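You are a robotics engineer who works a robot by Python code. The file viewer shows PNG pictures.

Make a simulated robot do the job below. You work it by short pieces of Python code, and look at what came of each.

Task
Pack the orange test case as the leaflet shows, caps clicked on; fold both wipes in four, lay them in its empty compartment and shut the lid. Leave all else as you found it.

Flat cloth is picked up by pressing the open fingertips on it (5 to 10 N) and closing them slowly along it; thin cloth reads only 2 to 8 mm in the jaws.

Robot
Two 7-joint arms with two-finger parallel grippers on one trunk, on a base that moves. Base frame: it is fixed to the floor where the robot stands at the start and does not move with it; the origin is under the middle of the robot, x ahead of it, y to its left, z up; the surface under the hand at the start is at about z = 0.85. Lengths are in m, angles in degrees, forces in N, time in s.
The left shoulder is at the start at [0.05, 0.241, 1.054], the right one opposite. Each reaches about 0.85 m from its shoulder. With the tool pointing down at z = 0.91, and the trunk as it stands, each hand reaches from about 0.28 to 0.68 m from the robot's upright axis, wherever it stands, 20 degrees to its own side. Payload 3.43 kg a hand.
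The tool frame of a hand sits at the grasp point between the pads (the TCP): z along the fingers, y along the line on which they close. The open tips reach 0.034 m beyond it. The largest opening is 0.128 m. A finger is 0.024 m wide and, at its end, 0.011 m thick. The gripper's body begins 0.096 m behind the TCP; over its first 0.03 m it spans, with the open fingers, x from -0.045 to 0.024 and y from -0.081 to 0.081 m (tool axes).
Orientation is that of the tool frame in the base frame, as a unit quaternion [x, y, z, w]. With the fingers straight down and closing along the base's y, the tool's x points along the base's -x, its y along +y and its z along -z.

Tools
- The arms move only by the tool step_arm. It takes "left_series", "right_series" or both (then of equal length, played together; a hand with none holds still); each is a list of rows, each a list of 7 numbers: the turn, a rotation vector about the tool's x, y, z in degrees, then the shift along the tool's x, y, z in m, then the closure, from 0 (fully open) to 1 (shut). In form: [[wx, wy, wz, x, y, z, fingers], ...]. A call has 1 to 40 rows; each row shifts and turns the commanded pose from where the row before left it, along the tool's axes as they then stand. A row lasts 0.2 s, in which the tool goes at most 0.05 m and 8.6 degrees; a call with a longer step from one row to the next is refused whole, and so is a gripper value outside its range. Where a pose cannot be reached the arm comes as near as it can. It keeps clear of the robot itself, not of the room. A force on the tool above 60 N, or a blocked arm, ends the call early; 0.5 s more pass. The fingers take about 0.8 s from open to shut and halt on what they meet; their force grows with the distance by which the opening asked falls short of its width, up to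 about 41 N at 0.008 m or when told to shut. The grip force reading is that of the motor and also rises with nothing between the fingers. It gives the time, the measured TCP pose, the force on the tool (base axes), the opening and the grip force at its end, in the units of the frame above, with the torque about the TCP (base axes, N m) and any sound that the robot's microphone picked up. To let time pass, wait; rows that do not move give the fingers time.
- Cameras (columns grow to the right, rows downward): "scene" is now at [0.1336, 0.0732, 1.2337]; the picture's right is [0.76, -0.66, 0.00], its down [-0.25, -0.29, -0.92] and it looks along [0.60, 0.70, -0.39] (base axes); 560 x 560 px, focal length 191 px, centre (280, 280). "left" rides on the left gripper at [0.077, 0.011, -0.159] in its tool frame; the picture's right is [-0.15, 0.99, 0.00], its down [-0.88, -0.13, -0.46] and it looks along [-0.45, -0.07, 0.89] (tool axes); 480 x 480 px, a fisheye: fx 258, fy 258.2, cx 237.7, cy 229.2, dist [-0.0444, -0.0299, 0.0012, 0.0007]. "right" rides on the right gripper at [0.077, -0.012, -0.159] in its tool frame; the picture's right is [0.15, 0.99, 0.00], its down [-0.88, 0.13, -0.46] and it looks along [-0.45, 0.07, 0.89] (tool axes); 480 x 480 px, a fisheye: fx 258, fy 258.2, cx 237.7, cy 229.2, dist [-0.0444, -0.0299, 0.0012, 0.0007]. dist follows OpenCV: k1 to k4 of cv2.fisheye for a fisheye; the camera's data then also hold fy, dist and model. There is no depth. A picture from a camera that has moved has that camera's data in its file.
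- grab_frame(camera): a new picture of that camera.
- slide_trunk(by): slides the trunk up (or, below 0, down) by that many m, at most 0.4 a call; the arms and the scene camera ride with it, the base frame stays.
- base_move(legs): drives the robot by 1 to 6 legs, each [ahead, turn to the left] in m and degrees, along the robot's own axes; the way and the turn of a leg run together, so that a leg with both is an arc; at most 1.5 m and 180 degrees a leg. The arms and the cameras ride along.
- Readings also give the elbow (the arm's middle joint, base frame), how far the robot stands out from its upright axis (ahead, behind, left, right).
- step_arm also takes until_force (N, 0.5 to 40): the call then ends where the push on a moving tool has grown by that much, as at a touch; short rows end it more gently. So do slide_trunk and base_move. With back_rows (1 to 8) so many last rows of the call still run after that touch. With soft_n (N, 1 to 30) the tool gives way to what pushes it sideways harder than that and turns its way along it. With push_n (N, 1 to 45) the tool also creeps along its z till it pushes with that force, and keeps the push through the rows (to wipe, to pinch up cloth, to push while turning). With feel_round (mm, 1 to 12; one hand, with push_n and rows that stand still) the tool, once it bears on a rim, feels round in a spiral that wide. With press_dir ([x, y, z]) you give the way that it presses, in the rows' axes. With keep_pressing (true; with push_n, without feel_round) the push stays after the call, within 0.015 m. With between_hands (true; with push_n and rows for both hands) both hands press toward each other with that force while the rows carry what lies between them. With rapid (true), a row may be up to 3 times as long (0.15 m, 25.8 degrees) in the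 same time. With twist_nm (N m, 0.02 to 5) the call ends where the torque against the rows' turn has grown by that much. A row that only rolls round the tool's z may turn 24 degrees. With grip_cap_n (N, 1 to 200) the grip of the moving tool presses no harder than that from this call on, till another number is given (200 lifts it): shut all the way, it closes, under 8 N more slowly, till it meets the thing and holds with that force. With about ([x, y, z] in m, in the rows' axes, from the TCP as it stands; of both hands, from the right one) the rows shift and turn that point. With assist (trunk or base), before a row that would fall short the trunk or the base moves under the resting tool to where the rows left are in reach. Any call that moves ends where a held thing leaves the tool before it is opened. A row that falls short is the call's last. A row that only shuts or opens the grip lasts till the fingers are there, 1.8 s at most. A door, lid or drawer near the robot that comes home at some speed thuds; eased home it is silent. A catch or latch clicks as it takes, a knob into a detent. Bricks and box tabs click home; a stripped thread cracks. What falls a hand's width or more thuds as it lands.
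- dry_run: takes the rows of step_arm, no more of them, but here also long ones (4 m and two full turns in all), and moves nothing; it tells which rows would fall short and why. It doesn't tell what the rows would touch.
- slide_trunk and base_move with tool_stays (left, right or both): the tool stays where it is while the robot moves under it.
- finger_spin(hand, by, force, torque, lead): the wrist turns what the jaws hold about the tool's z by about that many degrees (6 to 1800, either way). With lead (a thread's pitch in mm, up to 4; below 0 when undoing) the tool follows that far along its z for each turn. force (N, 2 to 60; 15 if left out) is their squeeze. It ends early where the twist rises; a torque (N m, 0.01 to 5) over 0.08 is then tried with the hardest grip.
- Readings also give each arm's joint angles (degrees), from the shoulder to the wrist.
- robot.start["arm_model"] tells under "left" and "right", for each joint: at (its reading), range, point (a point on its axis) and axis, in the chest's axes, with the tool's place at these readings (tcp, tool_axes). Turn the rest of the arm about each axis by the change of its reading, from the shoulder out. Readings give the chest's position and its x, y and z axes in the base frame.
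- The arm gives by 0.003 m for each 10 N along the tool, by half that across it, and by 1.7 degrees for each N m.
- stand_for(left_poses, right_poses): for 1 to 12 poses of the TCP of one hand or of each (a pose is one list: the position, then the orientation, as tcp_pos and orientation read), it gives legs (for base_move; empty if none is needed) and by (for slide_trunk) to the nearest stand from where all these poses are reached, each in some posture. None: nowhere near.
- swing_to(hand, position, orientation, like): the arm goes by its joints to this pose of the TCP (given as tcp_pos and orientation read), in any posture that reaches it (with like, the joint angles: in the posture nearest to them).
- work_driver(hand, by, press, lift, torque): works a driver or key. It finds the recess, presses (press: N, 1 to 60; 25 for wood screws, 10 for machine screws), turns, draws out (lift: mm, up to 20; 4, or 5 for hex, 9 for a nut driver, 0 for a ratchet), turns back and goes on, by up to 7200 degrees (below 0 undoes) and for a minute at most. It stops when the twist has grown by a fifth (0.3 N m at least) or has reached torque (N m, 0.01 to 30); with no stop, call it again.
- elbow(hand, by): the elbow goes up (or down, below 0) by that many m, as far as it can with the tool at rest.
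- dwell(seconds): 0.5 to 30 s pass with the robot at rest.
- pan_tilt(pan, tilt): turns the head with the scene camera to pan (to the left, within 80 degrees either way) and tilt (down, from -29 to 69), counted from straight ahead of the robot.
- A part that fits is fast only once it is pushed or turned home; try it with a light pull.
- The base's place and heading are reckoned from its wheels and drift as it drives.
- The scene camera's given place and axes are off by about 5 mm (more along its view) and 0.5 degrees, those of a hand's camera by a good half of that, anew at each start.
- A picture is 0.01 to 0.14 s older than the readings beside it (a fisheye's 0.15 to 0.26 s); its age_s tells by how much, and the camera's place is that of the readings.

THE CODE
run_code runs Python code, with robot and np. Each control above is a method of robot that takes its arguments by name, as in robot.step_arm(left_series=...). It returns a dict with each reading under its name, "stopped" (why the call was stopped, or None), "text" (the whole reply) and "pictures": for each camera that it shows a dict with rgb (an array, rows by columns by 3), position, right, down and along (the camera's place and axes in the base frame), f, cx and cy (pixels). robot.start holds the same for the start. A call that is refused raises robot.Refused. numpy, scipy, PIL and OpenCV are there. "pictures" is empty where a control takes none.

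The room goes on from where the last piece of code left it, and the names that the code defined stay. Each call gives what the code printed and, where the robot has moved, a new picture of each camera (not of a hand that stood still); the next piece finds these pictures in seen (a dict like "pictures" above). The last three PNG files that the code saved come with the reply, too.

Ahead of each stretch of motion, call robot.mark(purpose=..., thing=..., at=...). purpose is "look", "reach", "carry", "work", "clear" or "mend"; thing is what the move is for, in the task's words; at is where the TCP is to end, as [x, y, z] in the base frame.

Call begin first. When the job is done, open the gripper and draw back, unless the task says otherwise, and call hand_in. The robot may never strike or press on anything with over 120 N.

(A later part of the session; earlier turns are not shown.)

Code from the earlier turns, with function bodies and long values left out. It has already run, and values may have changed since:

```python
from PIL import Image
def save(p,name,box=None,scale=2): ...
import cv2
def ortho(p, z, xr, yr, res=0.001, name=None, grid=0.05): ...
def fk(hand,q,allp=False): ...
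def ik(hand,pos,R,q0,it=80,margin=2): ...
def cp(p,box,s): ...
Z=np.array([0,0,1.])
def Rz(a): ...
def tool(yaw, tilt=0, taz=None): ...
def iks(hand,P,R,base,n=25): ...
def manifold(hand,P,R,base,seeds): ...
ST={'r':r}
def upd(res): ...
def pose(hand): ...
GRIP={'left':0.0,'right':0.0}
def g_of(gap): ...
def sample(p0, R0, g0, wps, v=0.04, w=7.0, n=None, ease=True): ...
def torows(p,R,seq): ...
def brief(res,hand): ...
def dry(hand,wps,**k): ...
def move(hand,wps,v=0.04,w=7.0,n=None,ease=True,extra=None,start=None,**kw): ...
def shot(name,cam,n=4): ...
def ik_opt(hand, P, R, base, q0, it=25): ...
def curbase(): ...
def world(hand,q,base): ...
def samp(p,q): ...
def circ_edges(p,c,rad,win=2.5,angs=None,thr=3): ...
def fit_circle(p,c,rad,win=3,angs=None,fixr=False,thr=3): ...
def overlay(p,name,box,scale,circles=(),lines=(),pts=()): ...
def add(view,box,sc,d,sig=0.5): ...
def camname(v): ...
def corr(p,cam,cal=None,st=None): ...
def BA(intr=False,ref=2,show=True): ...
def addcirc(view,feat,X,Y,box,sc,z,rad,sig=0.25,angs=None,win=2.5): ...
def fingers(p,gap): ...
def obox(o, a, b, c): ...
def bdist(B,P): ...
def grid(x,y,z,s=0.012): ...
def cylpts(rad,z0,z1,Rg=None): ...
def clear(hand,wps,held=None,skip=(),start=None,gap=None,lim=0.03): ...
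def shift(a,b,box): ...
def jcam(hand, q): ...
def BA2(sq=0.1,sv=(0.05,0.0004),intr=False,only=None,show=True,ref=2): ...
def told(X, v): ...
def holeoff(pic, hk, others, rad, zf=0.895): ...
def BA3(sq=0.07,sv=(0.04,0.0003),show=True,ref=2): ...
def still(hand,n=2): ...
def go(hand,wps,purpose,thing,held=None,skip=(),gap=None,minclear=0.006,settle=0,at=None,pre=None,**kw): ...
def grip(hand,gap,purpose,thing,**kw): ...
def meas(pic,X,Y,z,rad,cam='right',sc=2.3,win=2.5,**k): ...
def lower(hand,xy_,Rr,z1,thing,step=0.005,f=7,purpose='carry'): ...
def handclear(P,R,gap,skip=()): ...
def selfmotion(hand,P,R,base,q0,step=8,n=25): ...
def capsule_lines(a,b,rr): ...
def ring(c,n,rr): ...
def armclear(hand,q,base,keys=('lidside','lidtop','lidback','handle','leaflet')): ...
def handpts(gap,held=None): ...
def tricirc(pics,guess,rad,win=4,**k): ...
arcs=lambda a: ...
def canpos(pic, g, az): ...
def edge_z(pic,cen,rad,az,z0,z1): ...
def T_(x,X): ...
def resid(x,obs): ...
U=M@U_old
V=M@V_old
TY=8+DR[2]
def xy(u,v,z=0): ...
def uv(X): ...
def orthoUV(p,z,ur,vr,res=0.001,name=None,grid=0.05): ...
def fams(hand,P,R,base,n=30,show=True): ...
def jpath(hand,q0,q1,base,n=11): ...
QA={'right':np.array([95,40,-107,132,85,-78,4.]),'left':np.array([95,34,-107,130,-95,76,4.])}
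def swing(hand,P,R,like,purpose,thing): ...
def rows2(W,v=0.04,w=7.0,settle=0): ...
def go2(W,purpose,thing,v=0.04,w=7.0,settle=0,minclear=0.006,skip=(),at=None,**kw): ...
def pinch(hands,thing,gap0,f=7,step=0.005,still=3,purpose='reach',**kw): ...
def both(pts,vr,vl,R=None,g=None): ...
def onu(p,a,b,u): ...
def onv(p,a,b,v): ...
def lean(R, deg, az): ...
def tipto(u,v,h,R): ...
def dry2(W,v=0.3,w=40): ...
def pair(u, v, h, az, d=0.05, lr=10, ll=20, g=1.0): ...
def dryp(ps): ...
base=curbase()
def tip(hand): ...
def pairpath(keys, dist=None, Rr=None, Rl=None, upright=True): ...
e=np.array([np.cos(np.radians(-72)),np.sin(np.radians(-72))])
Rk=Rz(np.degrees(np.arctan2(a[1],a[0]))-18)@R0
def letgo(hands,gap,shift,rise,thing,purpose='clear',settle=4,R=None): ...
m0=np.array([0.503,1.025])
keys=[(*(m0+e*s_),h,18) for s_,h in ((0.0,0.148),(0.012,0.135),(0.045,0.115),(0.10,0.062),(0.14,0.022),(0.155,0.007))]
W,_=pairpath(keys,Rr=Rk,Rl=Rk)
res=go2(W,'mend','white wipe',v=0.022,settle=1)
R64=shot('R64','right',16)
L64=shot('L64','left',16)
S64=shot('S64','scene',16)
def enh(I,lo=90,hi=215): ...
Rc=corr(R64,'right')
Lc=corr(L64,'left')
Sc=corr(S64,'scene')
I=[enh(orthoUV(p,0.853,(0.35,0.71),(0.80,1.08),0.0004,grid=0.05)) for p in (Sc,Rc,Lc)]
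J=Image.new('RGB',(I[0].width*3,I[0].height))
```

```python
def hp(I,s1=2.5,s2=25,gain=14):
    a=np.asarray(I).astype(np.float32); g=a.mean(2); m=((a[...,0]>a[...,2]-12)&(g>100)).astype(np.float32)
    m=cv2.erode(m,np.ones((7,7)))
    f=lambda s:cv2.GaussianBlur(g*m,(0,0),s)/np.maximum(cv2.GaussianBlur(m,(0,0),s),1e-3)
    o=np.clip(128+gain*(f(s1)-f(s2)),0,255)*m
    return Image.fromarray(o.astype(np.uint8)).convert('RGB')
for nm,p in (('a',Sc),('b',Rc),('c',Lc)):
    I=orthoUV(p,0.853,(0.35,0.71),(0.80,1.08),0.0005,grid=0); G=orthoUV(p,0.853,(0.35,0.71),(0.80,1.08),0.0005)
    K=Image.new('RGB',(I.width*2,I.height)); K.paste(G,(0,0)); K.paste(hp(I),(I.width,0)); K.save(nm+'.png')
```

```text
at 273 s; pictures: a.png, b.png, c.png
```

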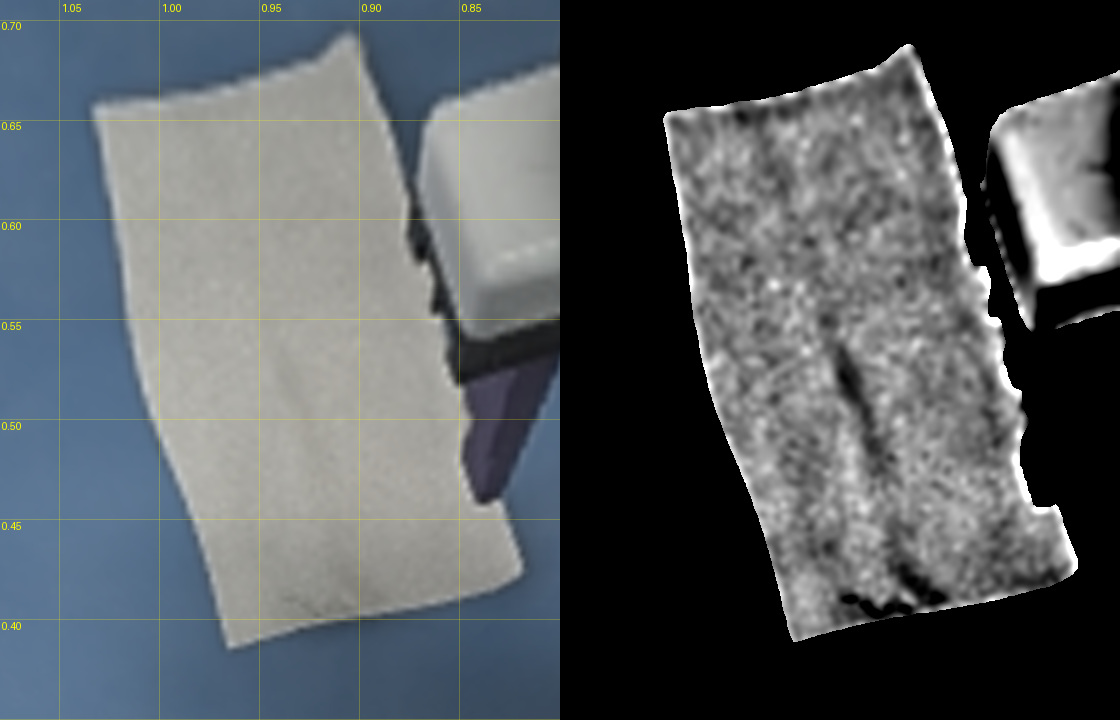

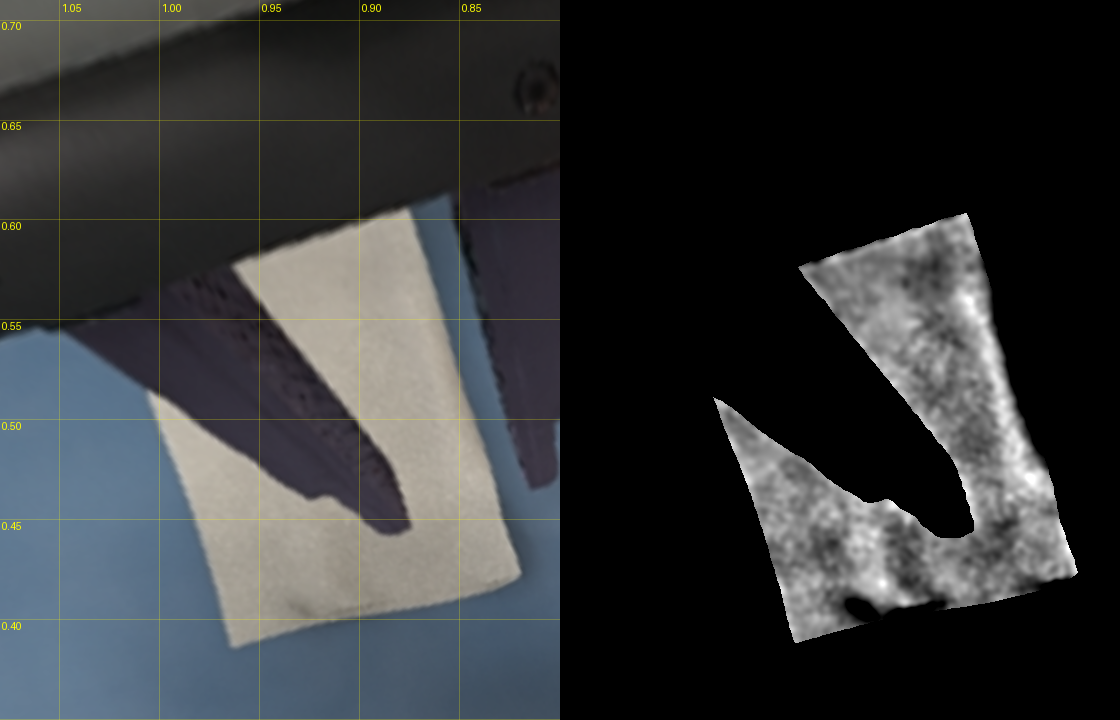

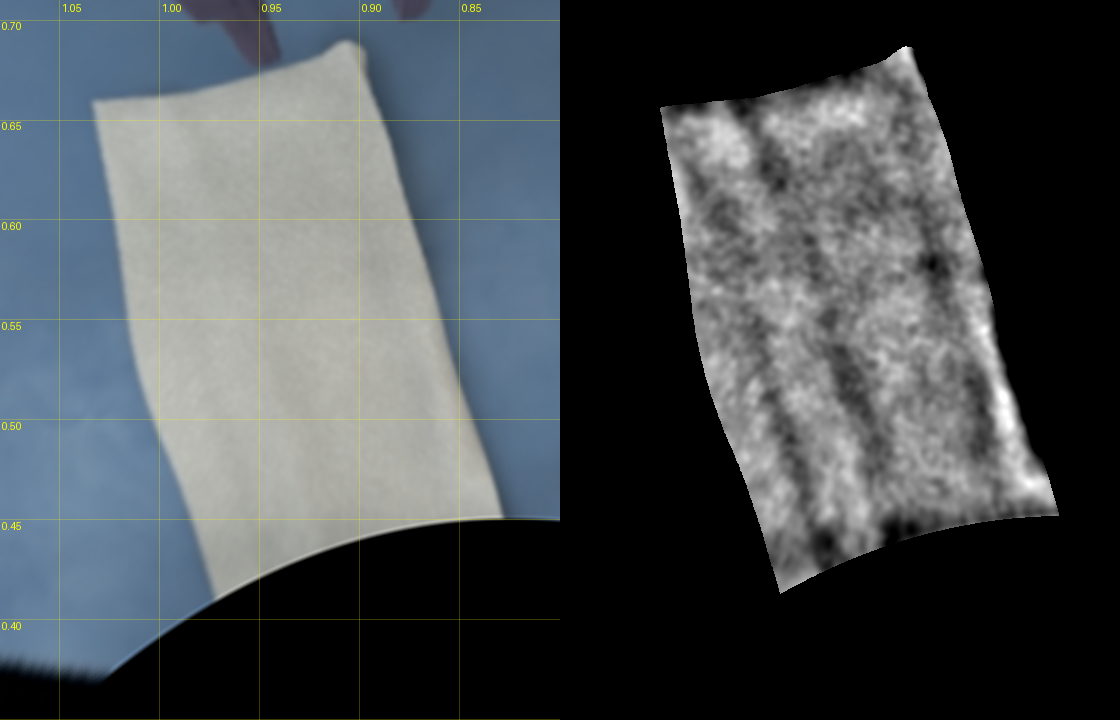

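```python
Rs=tool(TY+16); g=g_of(0.04); bdir=np.cos(np.radians(106))*U+np.sin(np.radians(106))*V
res=go('right',[(tipto(0.429,0.888,0.035,Rs),Rs,g),(tipto(0.427,0.896,0.008,Rs),Rs,g)],'mend','white wipe',v=0.03)
p,R_=pose('right')
seq=[(p,R_,g)]*3+[(p+bdir*d,R_,g) for d in (0.003,0.008,0.013,0.018,0.023,0.027,0.03,0.03,0.03)]
robot.mark(purpose='mend',thing='white wipe',at=seq[-1][0].tolist())
res=upd(robot.step_arm(right_series=torows(p,R_,seq),push_n=3)); brief(res,'right')
R65=shot('R65','right',8); L65=shot('L65','left',8); S65=shot('S65','scene',8)
for nm,p in (('b',corr(R65,'right')),('c',corr(L65,'left'))):
    I=orthoUV(p,0.853,(0.35,0.71),(0.80,1.08),0.0005,grid=0); G=orthoUV(p,0.853,(0.35,0.71),(0.80,1.08),0.0005)
    K=Image.new('RGB',(I.width*2,I.height)); K.paste(G,(0,0)); K.paste(hp(I),(I.width,0)); K.save(nm+'.png')
save(R65,'r.png',(130,100,380,300),4)
```

```text
clear: {}
right t 274.4 pos [0.2978, 0.9602, 0.8917] uv [0.4269 0.8966 0.8917] F [0.7, -0.9, 0.7] T [-0.02, 0.13, 0.07] gap 0.04 gf 0.0 
   q [104.3, 12.1, -122.8, 115.1, 91.0, -57.5, 83.4] el [0.364, 0.716, 1.289] chest [-0.0346, 0.9333, 1.2237] stopped None
   >> right joints allow a turn about the tool's z of: [90.0, -250.0]
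   err mm [-0.2  0.6 -0.3] deg [-0.11 -0.03  0.14]
right t 277.0 pos [0.2852, 0.987, 0.886] uv [0.4192 0.9252 0.886 ] F [3.0, -2.6, 3.0] T [0.25, 0.58, -0.01] gap 0.04 gf 0.1 
   q [102.3, 7.1, -121.1, 112.2, 90.9, -58.2, 86.3] el [0.364, 0.744, 1.28] chest [-0.0346, 0.9333, 1.2237] stopped None
   >> right joints allow a turn about the tool's z of: [90.0, -250.0]
at 277 s; pictures: scene, right, b.png, c.png, r.png
```

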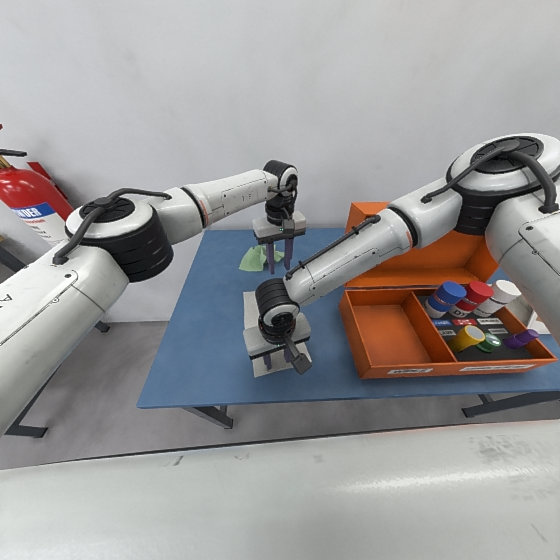

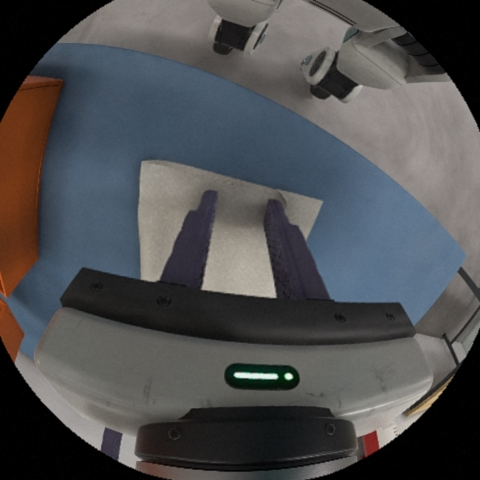

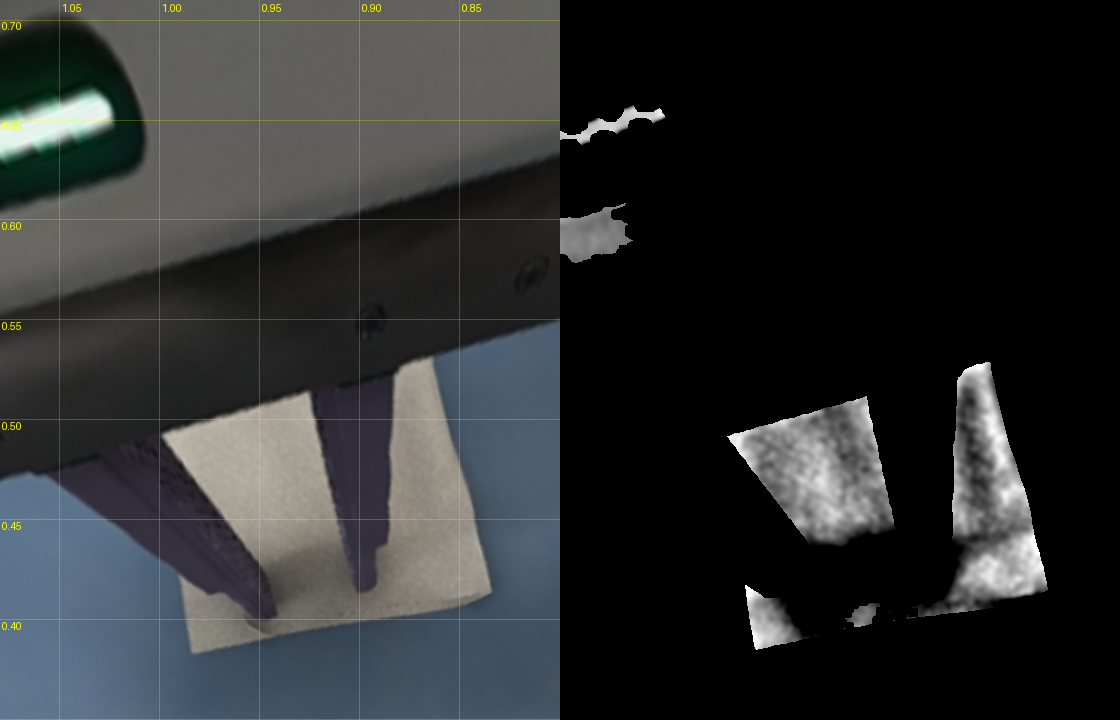

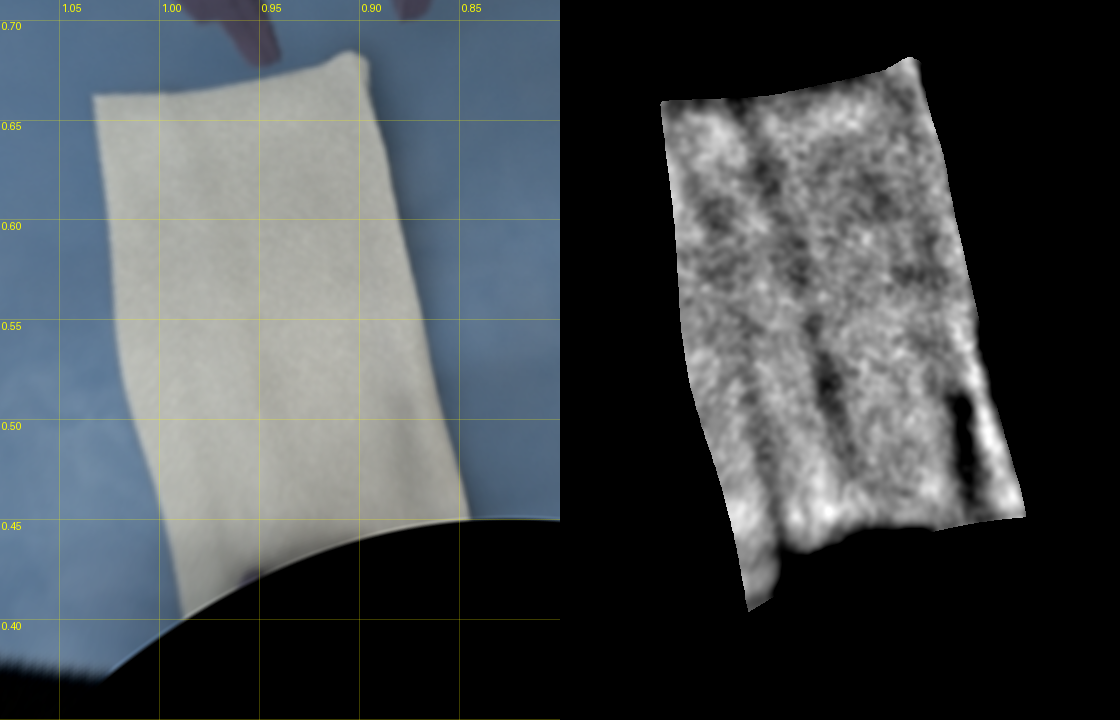

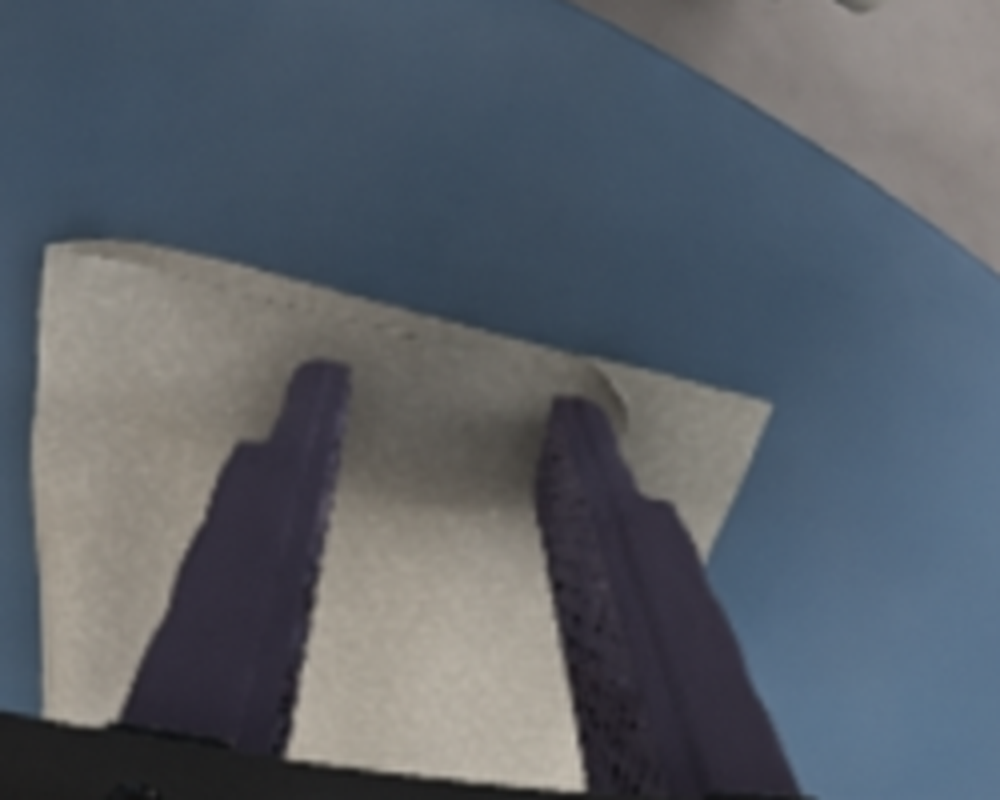

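```python
def turned(ps,ang):
    c=np.array(ST['r']['chest position']); c[2]=0; M=Rz(-ang)
    return [tuple((M@(p[0]-c)+c,M@p[1],p[2]) for p in pr) for pr in ps]
def pairc(u,v,h,az,tilt=0,**k):
    out=[]
    for p,R,g in pair(u,v,h,az,**k):
        t=p+0.034*R[:,2]; R2=lean(R,tilt,TY+az+90); out.append((t-0.034*R2[:,2],R2,g))
    return tuple(out)
K=dict(lr=10,ll=18)
start=((pose('right')[0]+Z*0.05,pose('right')[1],0.7),(pose('left')[0],pose('left')[1],0.7))
pre=[start,pairc(0.535,0.937,0.08,100,d=0.08,**K),pairc(0.535,0.937,0.0,100,**K),pairc(0.535,0.937,0.22,100,**K)]
for ang in (-8,-12,-16,-20):
    ps=turned([pairc(0.52,0.75,0.23,89,**K),pairc(0.54,0.614,0.23,89,8,**K),pairc(0.55,0.614,0.13,89,8,**K),pairc(0.48,0.614,0.08,89,4,**K),pairc(0.415,0.614,0.01,89,**K),pairc(0.415,0.614,0.13,89,**K)],ang)
    print(ang,dryp(pre+ps))
    b=(base[0],base[1],base[2]+ang,base[3])
    for args in ((0.54,0.614,0.23,89,8),(0.415,0.614,0.01,89,0)):
        for h,p in zip(('right','left'),pairc(*args,**K)):
            r=ik_opt(h,p[0],p[1],b,QA[h]); print('   ',args,h,None if r is None else (round(r[0]),r[1].round(0).tolist(),uv(r[2]).round(2).tolist()))
```

```text
-8 every row is in reach
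    (0.54, 0.614, 0.23, 89, 8) right (29, [119.0, 62.0, -107.0, 96.0, 110.0, -86.0, -63.0], [0.23, 0.4, 1.3])
    (0.54, 0.614, 0.23, 89, 8) left (11, [107.0, -12.0, -91.0, 63.0, -78.0, 74.0, -10.0], [0.45, 1.04, 1.31])
    (0.415, 0.614, 0.01, 89, 0) right (28, [74.0, 78.0, -91.0, 116.0, 88.0, -71.0, -59.0], [0.16, 0.38, 1.2])
    (0.415, 0.614, 0.01, 89, 0) left (12, [72.0, -11.0, -92.0, 80.0, -110.0, 71.0, 9.0], [0.45, 1.05, 1.13])
-12 every row is in reach
    (0.54, 0.614, 0.23, 89, 8) right (31, [118.0, 55.0, -108.0, 92.0, 112.0, -84.0, -65.0], [0.22, 0.41, 1.31])
    (0.54, 0.614, 0.23, 89, 8) left (17, [108.0, -6.0, -92.0, 68.0, -78.0, 74.0, -6.0], [0.47, 1.05, 1.32])
    (0.415, 0.614, 0.01, 89, 0) right (31, [77.0, 71.0, -93.0, 113.0, 88.0, -72.0, -59.0], [0.16, 0.38, 1.2])
    (0.415, 0.614, 0.01, 89, 0) left (16, [73.0, -7.0, -92.0, 84.0, -111.0, 71.0, 12.0], [0.46, 1.04, 1.13])
-16 every row is in reach
    (0.54, 0.614, 0.23, 89, 8) right (32, [116.0, 48.0, -107.0, 88.0, 113.0, -83.0, -67.0], [0.22, 0.42, 1.32])
    (0.54, 0.614, 0.23, 89, 8) left (22, [108.0, -1.0, -93.0, 73.0, -79.0, 73.0, -2.0], [0.48, 1.05, 1.32])
    (0.415, 0.614, 0.01, 89, 0) right (35, [79.0, 64.0, -95.0, 109.0, 89.0, -72.0, -60.0], [0.15, 0.38, 1.19])
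    (0.415, 0.614, 0.01, 89, 0) left (21, [73.0, -2.0, -92.0, 88.0, -112.0, 71.0, 16.0], [0.48, 1.04, 1.13])
-20 every row is in reach
    (0.54, 0.614, 0.23, 89, 8) right (33, [114.0, 41.0, -105.0, 83.0, 114.0, -82.0, -69.0], [0.21, 0.43, 1.32])
    (0.54, 0.614, 0.23, 89, 8) left (28, [109.0, 5.0, -94.0, 79.0, -80.0, 73.0, 1.0], [0.5, 1.05, 1.32])
    (0.415, 0.614, 0.01, 89, 0) right (38, [82.0, 58.0, -98.0, 106.0, 91.0, -72.0, -61.0], [0.15, 0.39, 1.2])
    (0.415, 0.614, 0.01, 89, 0) left (25, [75.0, 2.0, -94.0, 92.0, -112.0, 69.0, 20.0], [0.5, 1.04, 1.14])
at 277 s; pictures: scene
```

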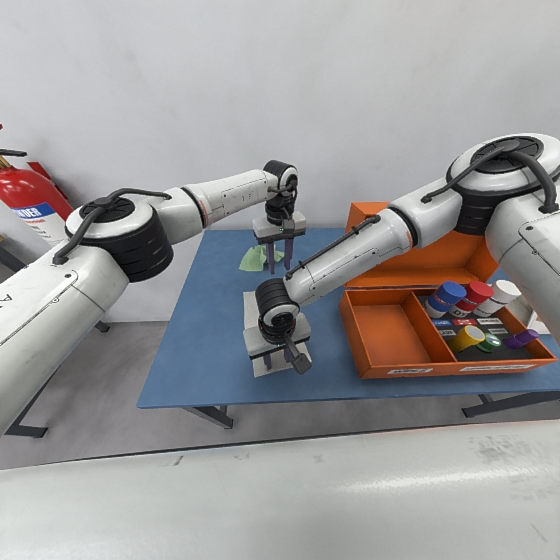

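```python
from scipy.spatial import cKDTree
def hand_cloud(hand,gap):
    P=handpts(gap); cam=P['cam'].copy()
    if hand=='left': cam[:,1]*=-1
    return np.vstack([P['finger'],P['body'],cam,P['wrist'],grid((-.062,-.03),(-.025,.025),(-.175,-.115)),cylpts(0.045,-.28,-.19)])
def hh(W,v=0.012,w=3):
    rows,seqs=rows2(W,v,w); best=(9,0)
    A=hand_cloud('right',0.04); B=hand_cloud('left',0.04)
    for i,((p,R,_),(q,S,_)) in enumerate(zip(seqs['right'],seqs['left'])):
        d=cKDTree(p+A@R.T).query(q+B@S.T)[0].min()
        if d<best[0]: best=(round(d,3),i,len(seqs['right']))
    return best
def PW(ps): return {'right':[p[0] for p in ps],'left':[p[1] for p in ps]}
g=g_of(0.036)
p,R_=pose('right')
ps=[((p+Z*0.025,R_,g),(pose('left')[0]+V*0.005,pose('left')[1],g)),
    pair(0.54,0.925,0.07,30,d=0.115,lr=3,ll=6,g=g),pair(0.535,0.935,0.06,70,d=0.085,lr=7,ll=13,g=g),pair(0.533,0.938,0.035,100.5,d=0.05,lr=10,ll=18,g=g)]
W=PW(ps); print(hh(W))
if hh(W)[0]>0.015:
    res=go2(W,'reach','white wipe',v=0.035,w=7,settle=4)
    R66=shot('R66','right',10); L66=shot('L66','left',10); S66=shot('S66','scene',8)
    for nm,p in (('a',corr(S66,'scene')),('b',corr(R66,'right')),('c',corr(L66,'left'))):
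        I=orthoUV(p,0.853,(0.35,0.71),(0.80,1.08),0.0005,grid=0); G=orthoUV(p,0.853,(0.35,0.71),(0.80,1.08),0.0005)
        K_=Image.new('RGB',(I.width*2,I.height)); K_.paste(G,(0,0)); K_.paste(hp(I),(I.width,0)); K_.save(nm+'.png')
```

```text
(np.float64(0.032), 32, 33)
clear: {}
clear: {}
right t 280.7 pos [0.4138, 0.9666, 0.9169] uv [0.5422 0.8825 0.9169] F [2.0, -0.3, -0.9] T [-0.24, 0.36, 0.06] gap 0.036 gf 0.0 
   q [98.5, 23.7, -114.6, 96.6, 101.3, -59.6, -31.6] el [0.365, 0.656, 1.259] chest [-0.0346, 0.9333, 1.2241] stopped None
   >> left joints allow a turn about the tool's z of: [160.0, -180.0]
   >> right joints allow a turn about the tool's z of: [220.0, -140.0]
   err mm [-0.9 -0.7 -1.6]
left t 280.7 pos [0.3733, 1.0761, 0.9172] uv [0.5216 0.9974 0.9172] F [1.5, -0.3, 1.3] T [0.15, 0.39, -0.2] gap 0.0364 gf 0.1 
   q [86.0, 36.6, -100.6, 108.3, -94.2, 60.6, -8.8] el [0.191, 1.395, 1.202] chest [-0.0346, 0.9333, 1.2241] stopped None
   >> left joints allow a turn about the tool's z of: [160.0, -180.0]
   >> right joints allow a turn about the tool's z of: [220.0, -140.0]
   err mm [-0.4 -0.1 -0.1]
at 281 s; pictures: scene, right, left, a.png, b.png, c.png
```

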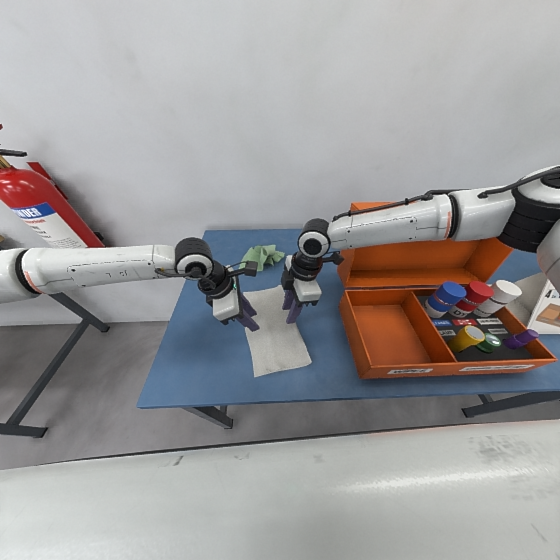

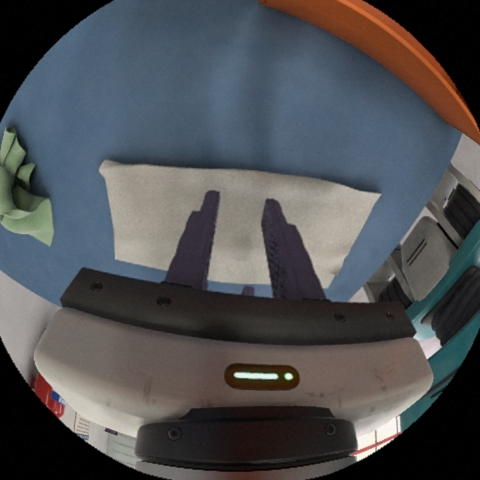

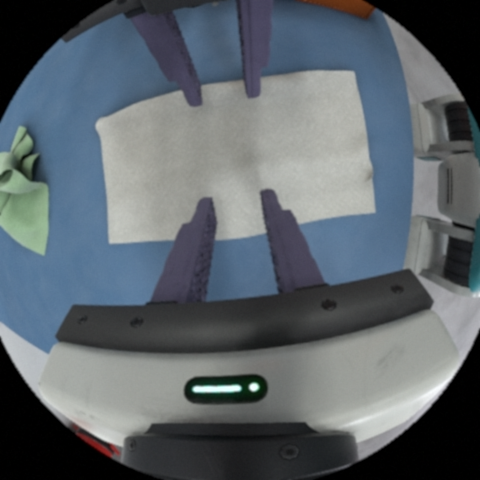

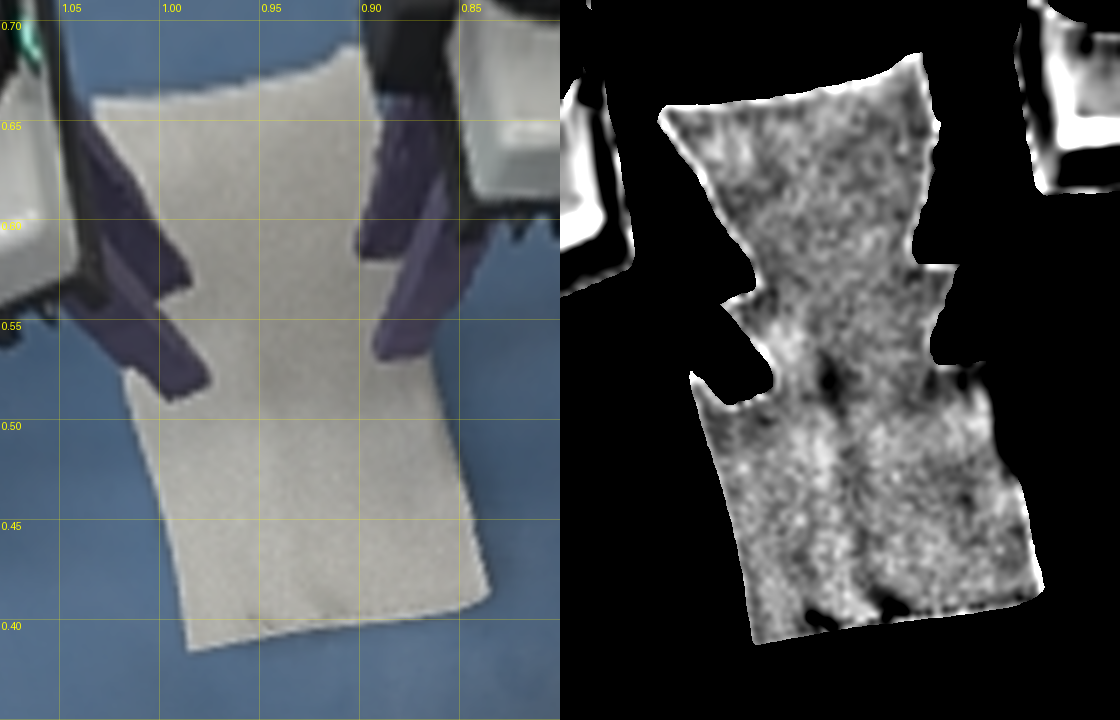

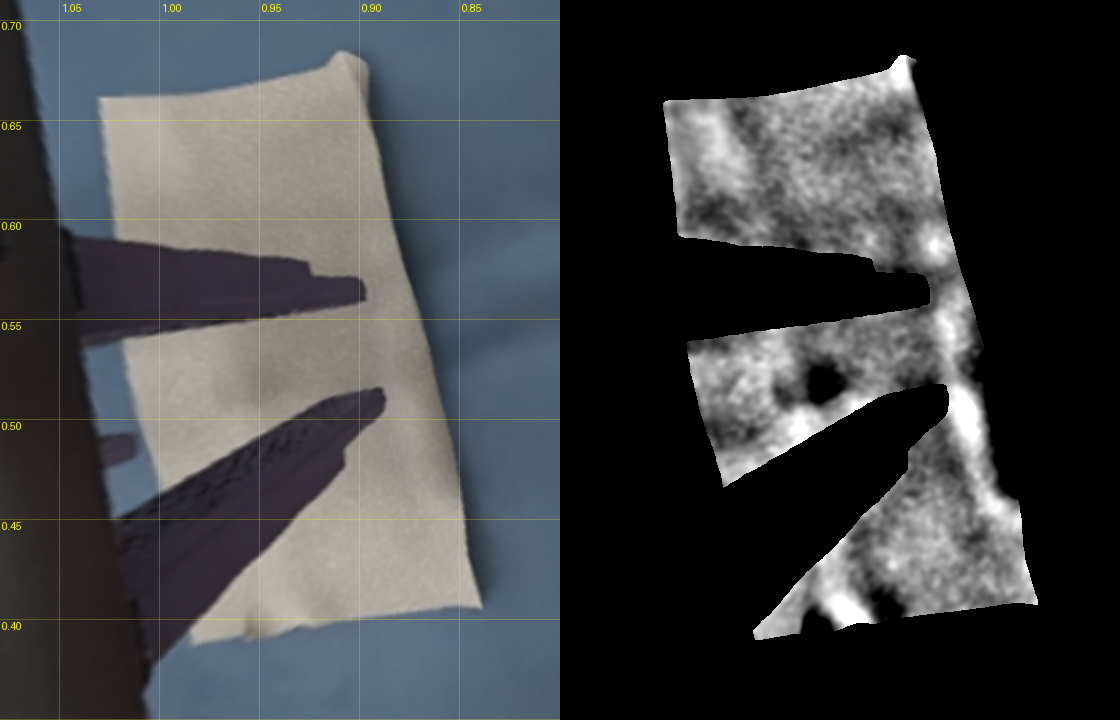

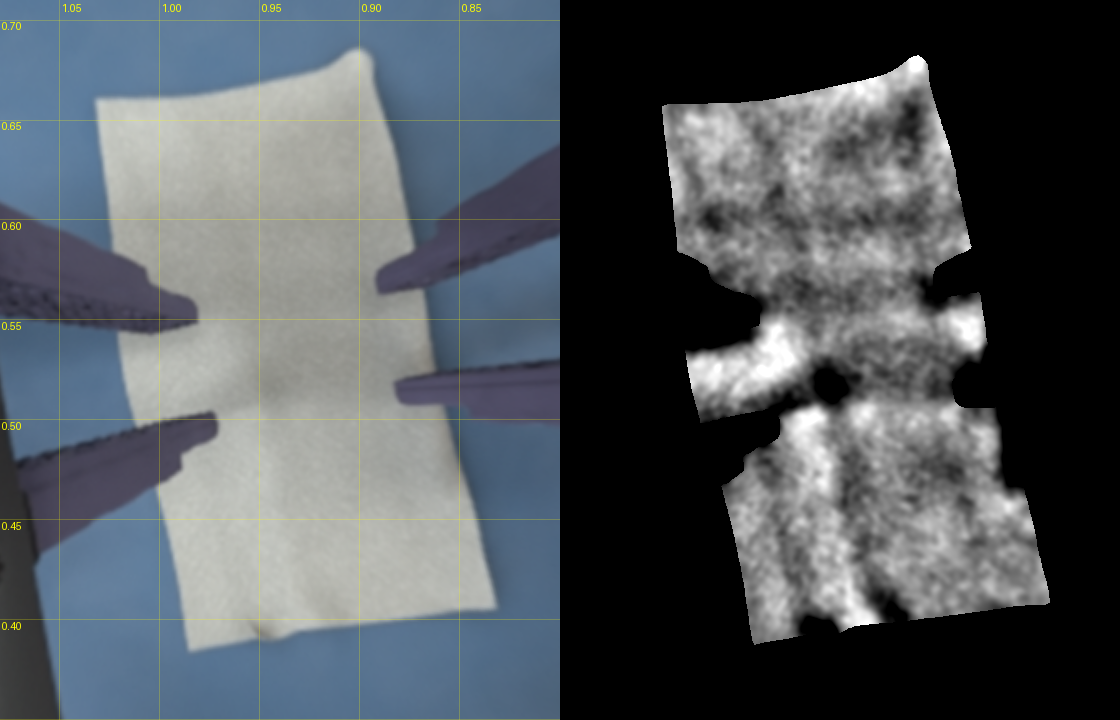

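```python
W=PW([pair(0.5323,0.939,0.0115,99.5,d=0.05,lr=10,ll=18,g=g)])
res=go2(W,'reach','white wipe',v=0.015)
pinch(('right','left'),'white wipe',0.036,f=6,step=0.008,still=4)
R67=shot('R67','right',6); L67=shot('L67','left',6); S67=shot('S67','scene',6)
save(L67,'l.png',(70,40,410,300),3); save(R67,'r.png',(70,100,410,320),3); save(S67,'s.png',(220,270,340,390),8)
```

```text
clear: {}
clear: {}
right t 281.6 pos [0.4128, 0.9679, 0.8952] uv [0.5415 0.884  0.8952] F [2.7, 0.2, 0.5] T [-0.1, 0.48, 0.07] gap 0.036 gf 0.1 
   q [96.1, 22.9, -115.6, 95.6, 99.1, -57.8, -30.6] el [0.3671, 0.66, 1.246] chest [-0.0346, 0.9334, 1.2241] stopped None
   >> left joints allow a turn about the tool's z of: [160.0, -180.0]
   >> right joints allow a turn about the tool's z of: [220.0, -140.0]
   err mm [-0.1  0.1  0.2]
left t 281.6 pos [0.3742, 1.0774, 0.8932] uv [0.5227 0.9986 0.8932] F [-0.3, -0.5, -0.4] T [-0.01, -0.13, -0.18] gap 0.0364 gf 0.0 
   q [83.6, 35.7, -101.9, 106.4, -96.4, 59.0, -9.8] el [0.193, 1.391, 1.191] chest [-0.0346, 0.9334, 1.2241] stopped None
   >> left joints allow a turn about the tool's z of: [160.0, -180.0]
   >> right joints allow a turn about the tool's z of: [220.0, -140.0]
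   err mm [ 0.4 -0.  -0.6]
right t 289.6 pos [0.4122, 0.9705, 0.8869] uv [0.5413 0.8867 0.8869] F [1.9, -0.7, 5.8] T [0.06, 0.52, 0.12] gap 0.0018 gf 41.3 
   q [94.8, 22.4, -115.6, 94.9, 98.0, -57.1, -30.0] el [0.368, 0.663, 1.24] chest [-0.0356, 0.9331, 1.2241] stopped None
   >> left joints allow a turn about the tool's z of: [160.0, -180.0]
   >> right joints allow a turn about the tool's z of: [220.0, -140.0]
left t 289.6 pos [0.3758, 1.0743, 0.8876] uv [0.5237 0.9952 0.8876] F [-0.7, -1.0, 6.6] T [-0.06, -0.05, -0.22] gap 0.0032 gf 7.1 
   q [82.7, 35.1, -101.9, 105.4, -96.9, 58.3, -10.4] el [0.195, 1.389, 1.186] chest [-0.0356, 0.9331, 1.2241] stopped None
   >> left joints allow a turn about the tool's z of: [160.0, -180.0]
   >> right joints allow a turn about the tool's z of: [220.0, -140.0]
at 290 s; pictures: scene, right, left, l.png, r.png, s.png
```

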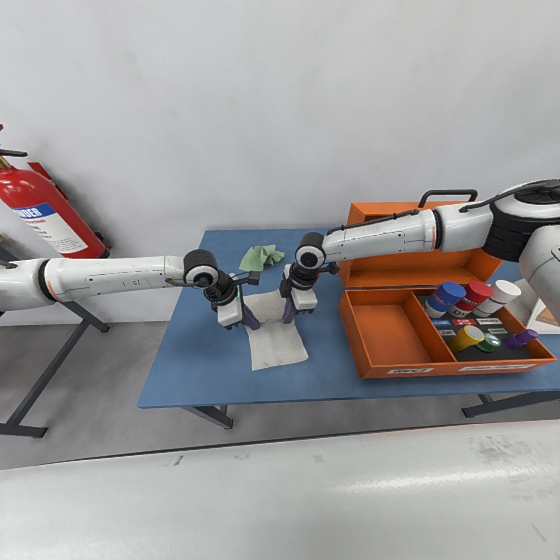

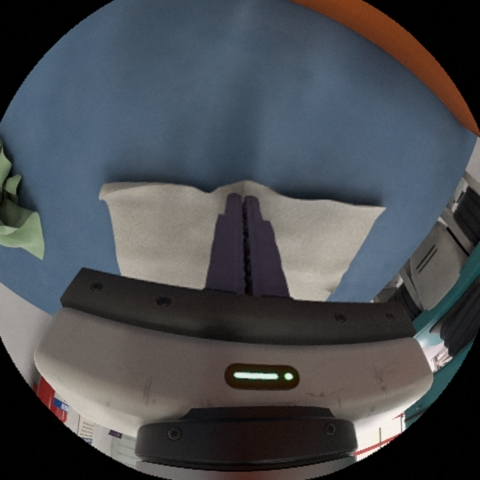

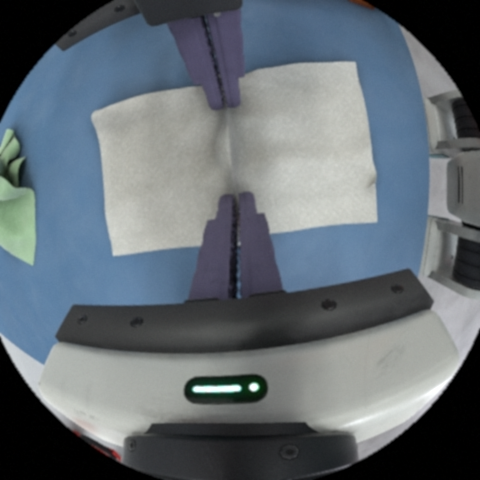

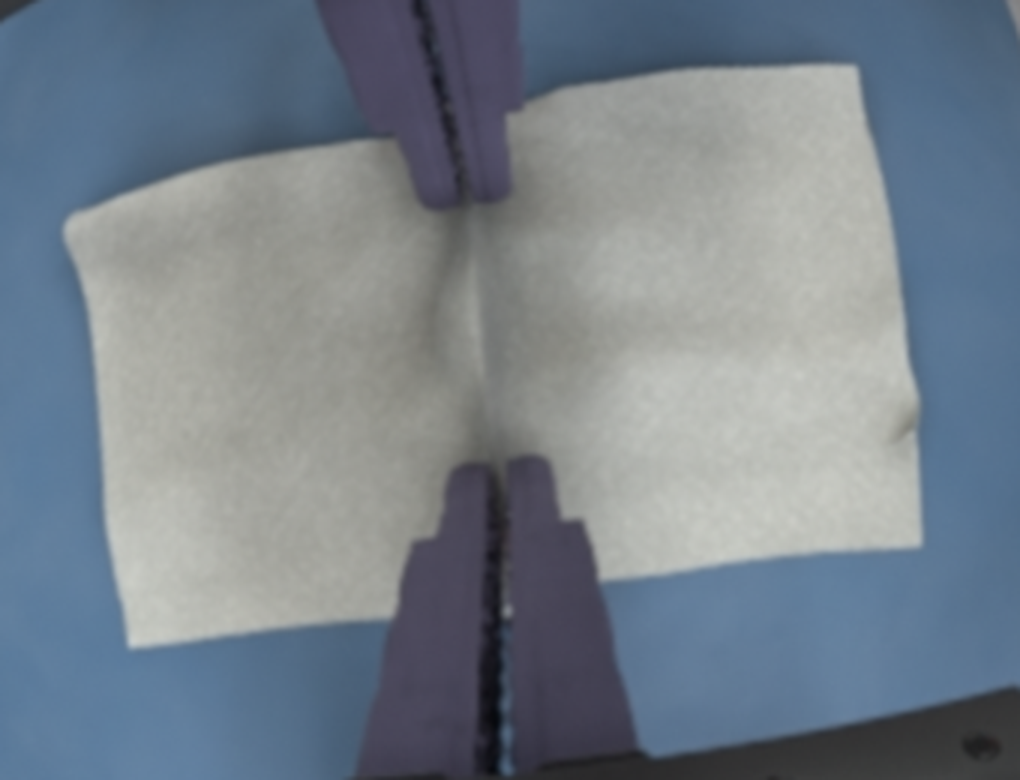

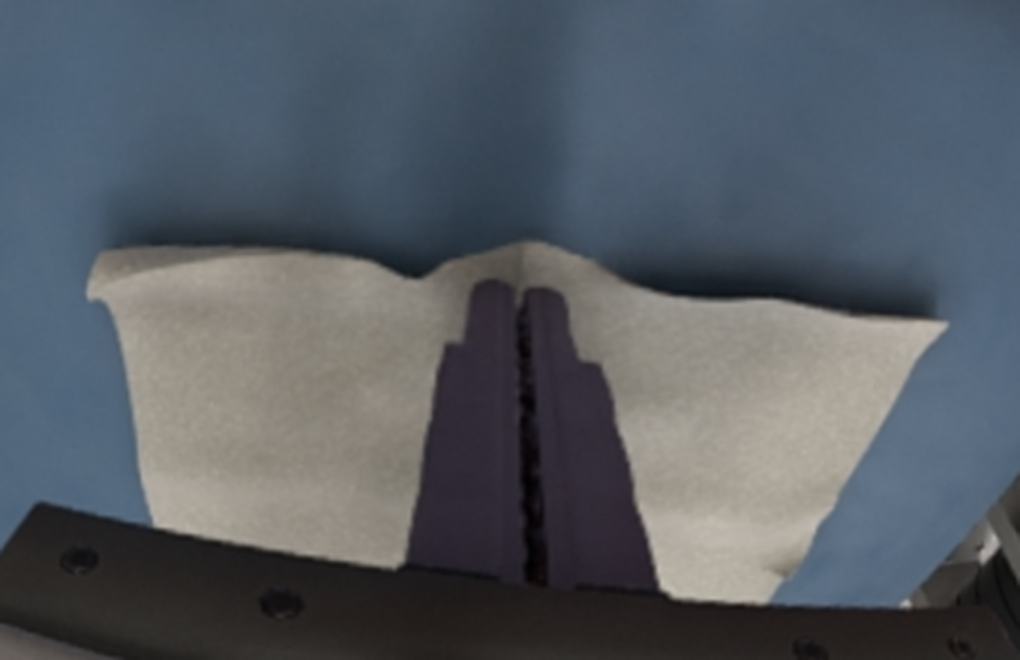

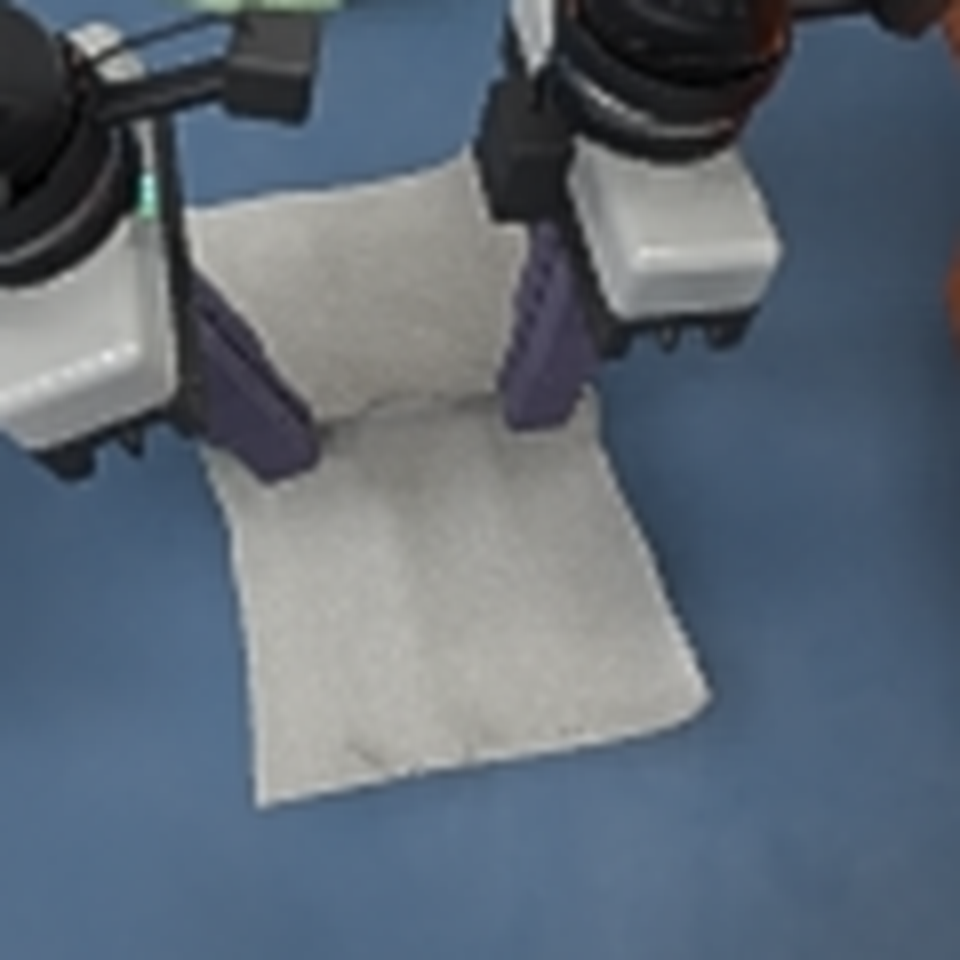

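```python
Is=[]
for nm,p in (('b',corr(R67,'right')),('c',corr(L67,'left'))):
    Is.append(orthoUV(p,0.853,(0.35,0.71),(0.80,1.08),0.0005))
K_=Image.new('RGB',(Is[0].width*2,Is[0].height)); K_.paste(Is[0],(0,0)); K_.paste(Is[1],(Is[0].width,0)); K_.save('o.png')
```

```text
at 290 s; pictures: o.png
```

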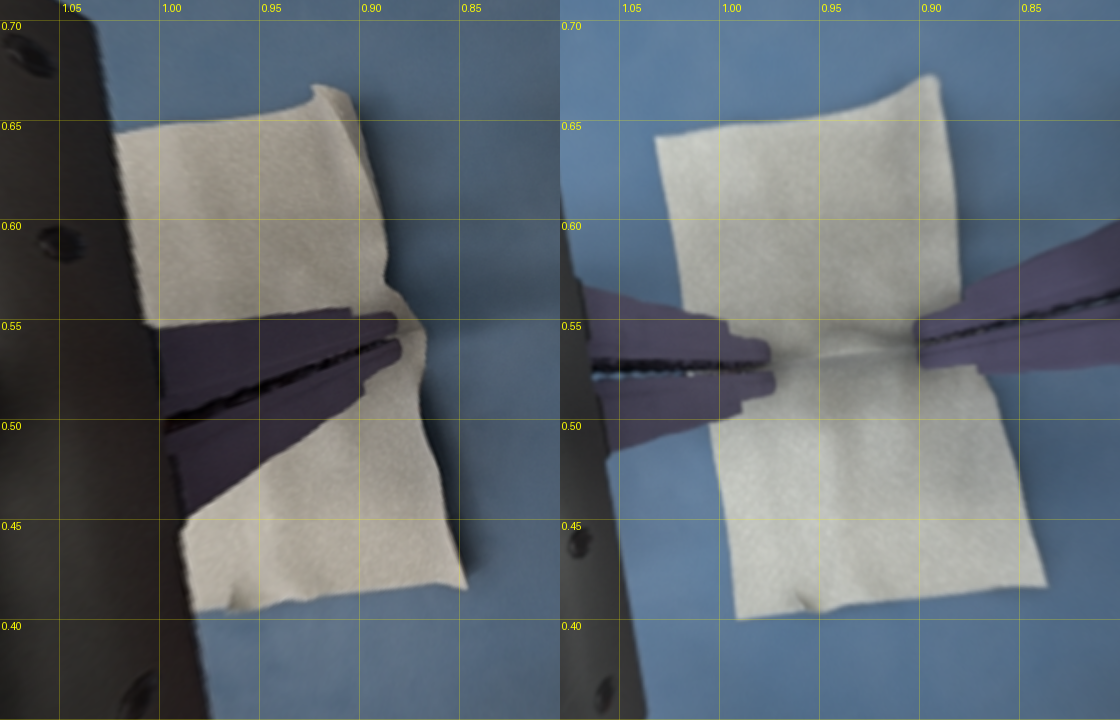

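```python
robot.mark(purpose='work',thing='white wipe',at=pose('left')[0].tolist())
res=upd(robot.step_arm(left_series=[[0,0,0,0,0,-0.0008,g_of(0.007)],[0,0,0,0,0,0,1.0]])); brief(res,'left'); GRIP['left']=1.0
```

```text
left t 290.6 pos [0.3754, 1.0743, 0.8876] uv [0.5233 0.9953 0.8876] F [0.0, -1.1, 4.3] T [0.03, 0.02, -0.21] gap 0.0022 gf 41.0 
   q [82.8, 35.0, -102.0, 105.7, -97.4, 58.5, -9.9] el [0.195, 1.389, 1.187] chest [-0.0355, 0.9332, 1.2241] stopped None
   >> left joints allow a turn about the tool's z of: [160.0, -180.0]
at 291 s; pictures: scene
```

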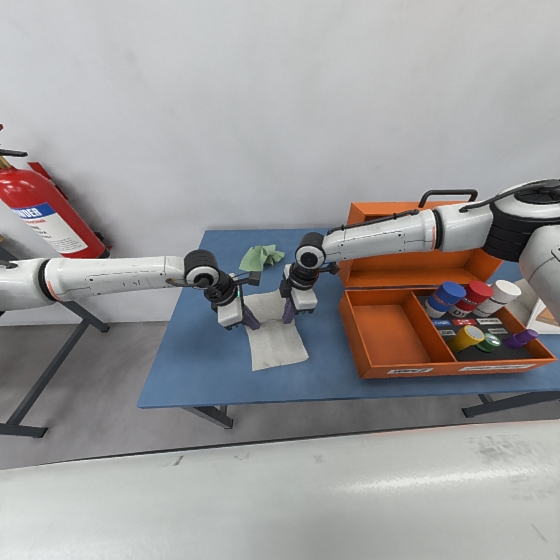

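```python
W={h:[(pose(h)[0]+Z*0.03,pose(h)[1]),(pose(h)[0]+Z*0.13,pose(h)[1]),(pose(h)[0]+Z*0.228,pose(h)[1])] for h in ('right','left')}
res=go2(W,'work','white wipe',v=0.022,settle=4)
R68=shot('R68','right',6); L68=shot('L68','left',6); S68=shot('S68','scene',6)
save(L68,'l.png',(130,40,340,250),4); save(R68,'r.png',(150,100,340,290),4); save(S68,'s.png',(200,230,350,380),6)
```

```text
clear: {}
clear: {}
right t 293.9 pos [0.4135, 0.9703, 1.1109] uv [0.5426 0.8862 1.1109] F [2.3, 1.6, -3.8] T [-0.33, 0.57, 0.01] gap 0.0018 gf 41.1 
   q [115.1, 25.3, -101.3, 93.7, 117.9, -80.2, -33.1] el [0.341, 0.644, 1.343] chest [-0.0346, 0.9333, 1.2241] stopped None
   >> left joints allow a turn about the tool's z of: [160.0, -220.0]
   >> right joints allow a turn about the tool's z of: [230.0, -140.0]
   err mm [ 1.3 -0.2 -4. ]
left t 293.9 pos [0.3759, 1.0746, 1.1127] uv [0.5238 0.9955 1.1127] F [1.4, -0.8, -1.6] T [-0.15, 0.14, -0.2] gap 0.0022 gf 40.6 
   q [104.2, 35.6, -86.4, 105.5, -72.7, 80.8, -10.0] el [0.188, 1.39, 1.29] chest [-0.0346, 0.9333, 1.2241] stopped None
   >> left joints allow a turn about the tool's z of: [160.0, -220.0]
   >> right joints allow a turn about the tool's z of: [230.0, -140.0]
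   err mm [ 0.5  0.3 -2.9]
at 294 s; pictures: scene, right, left, l.png, r.png, s.png
```

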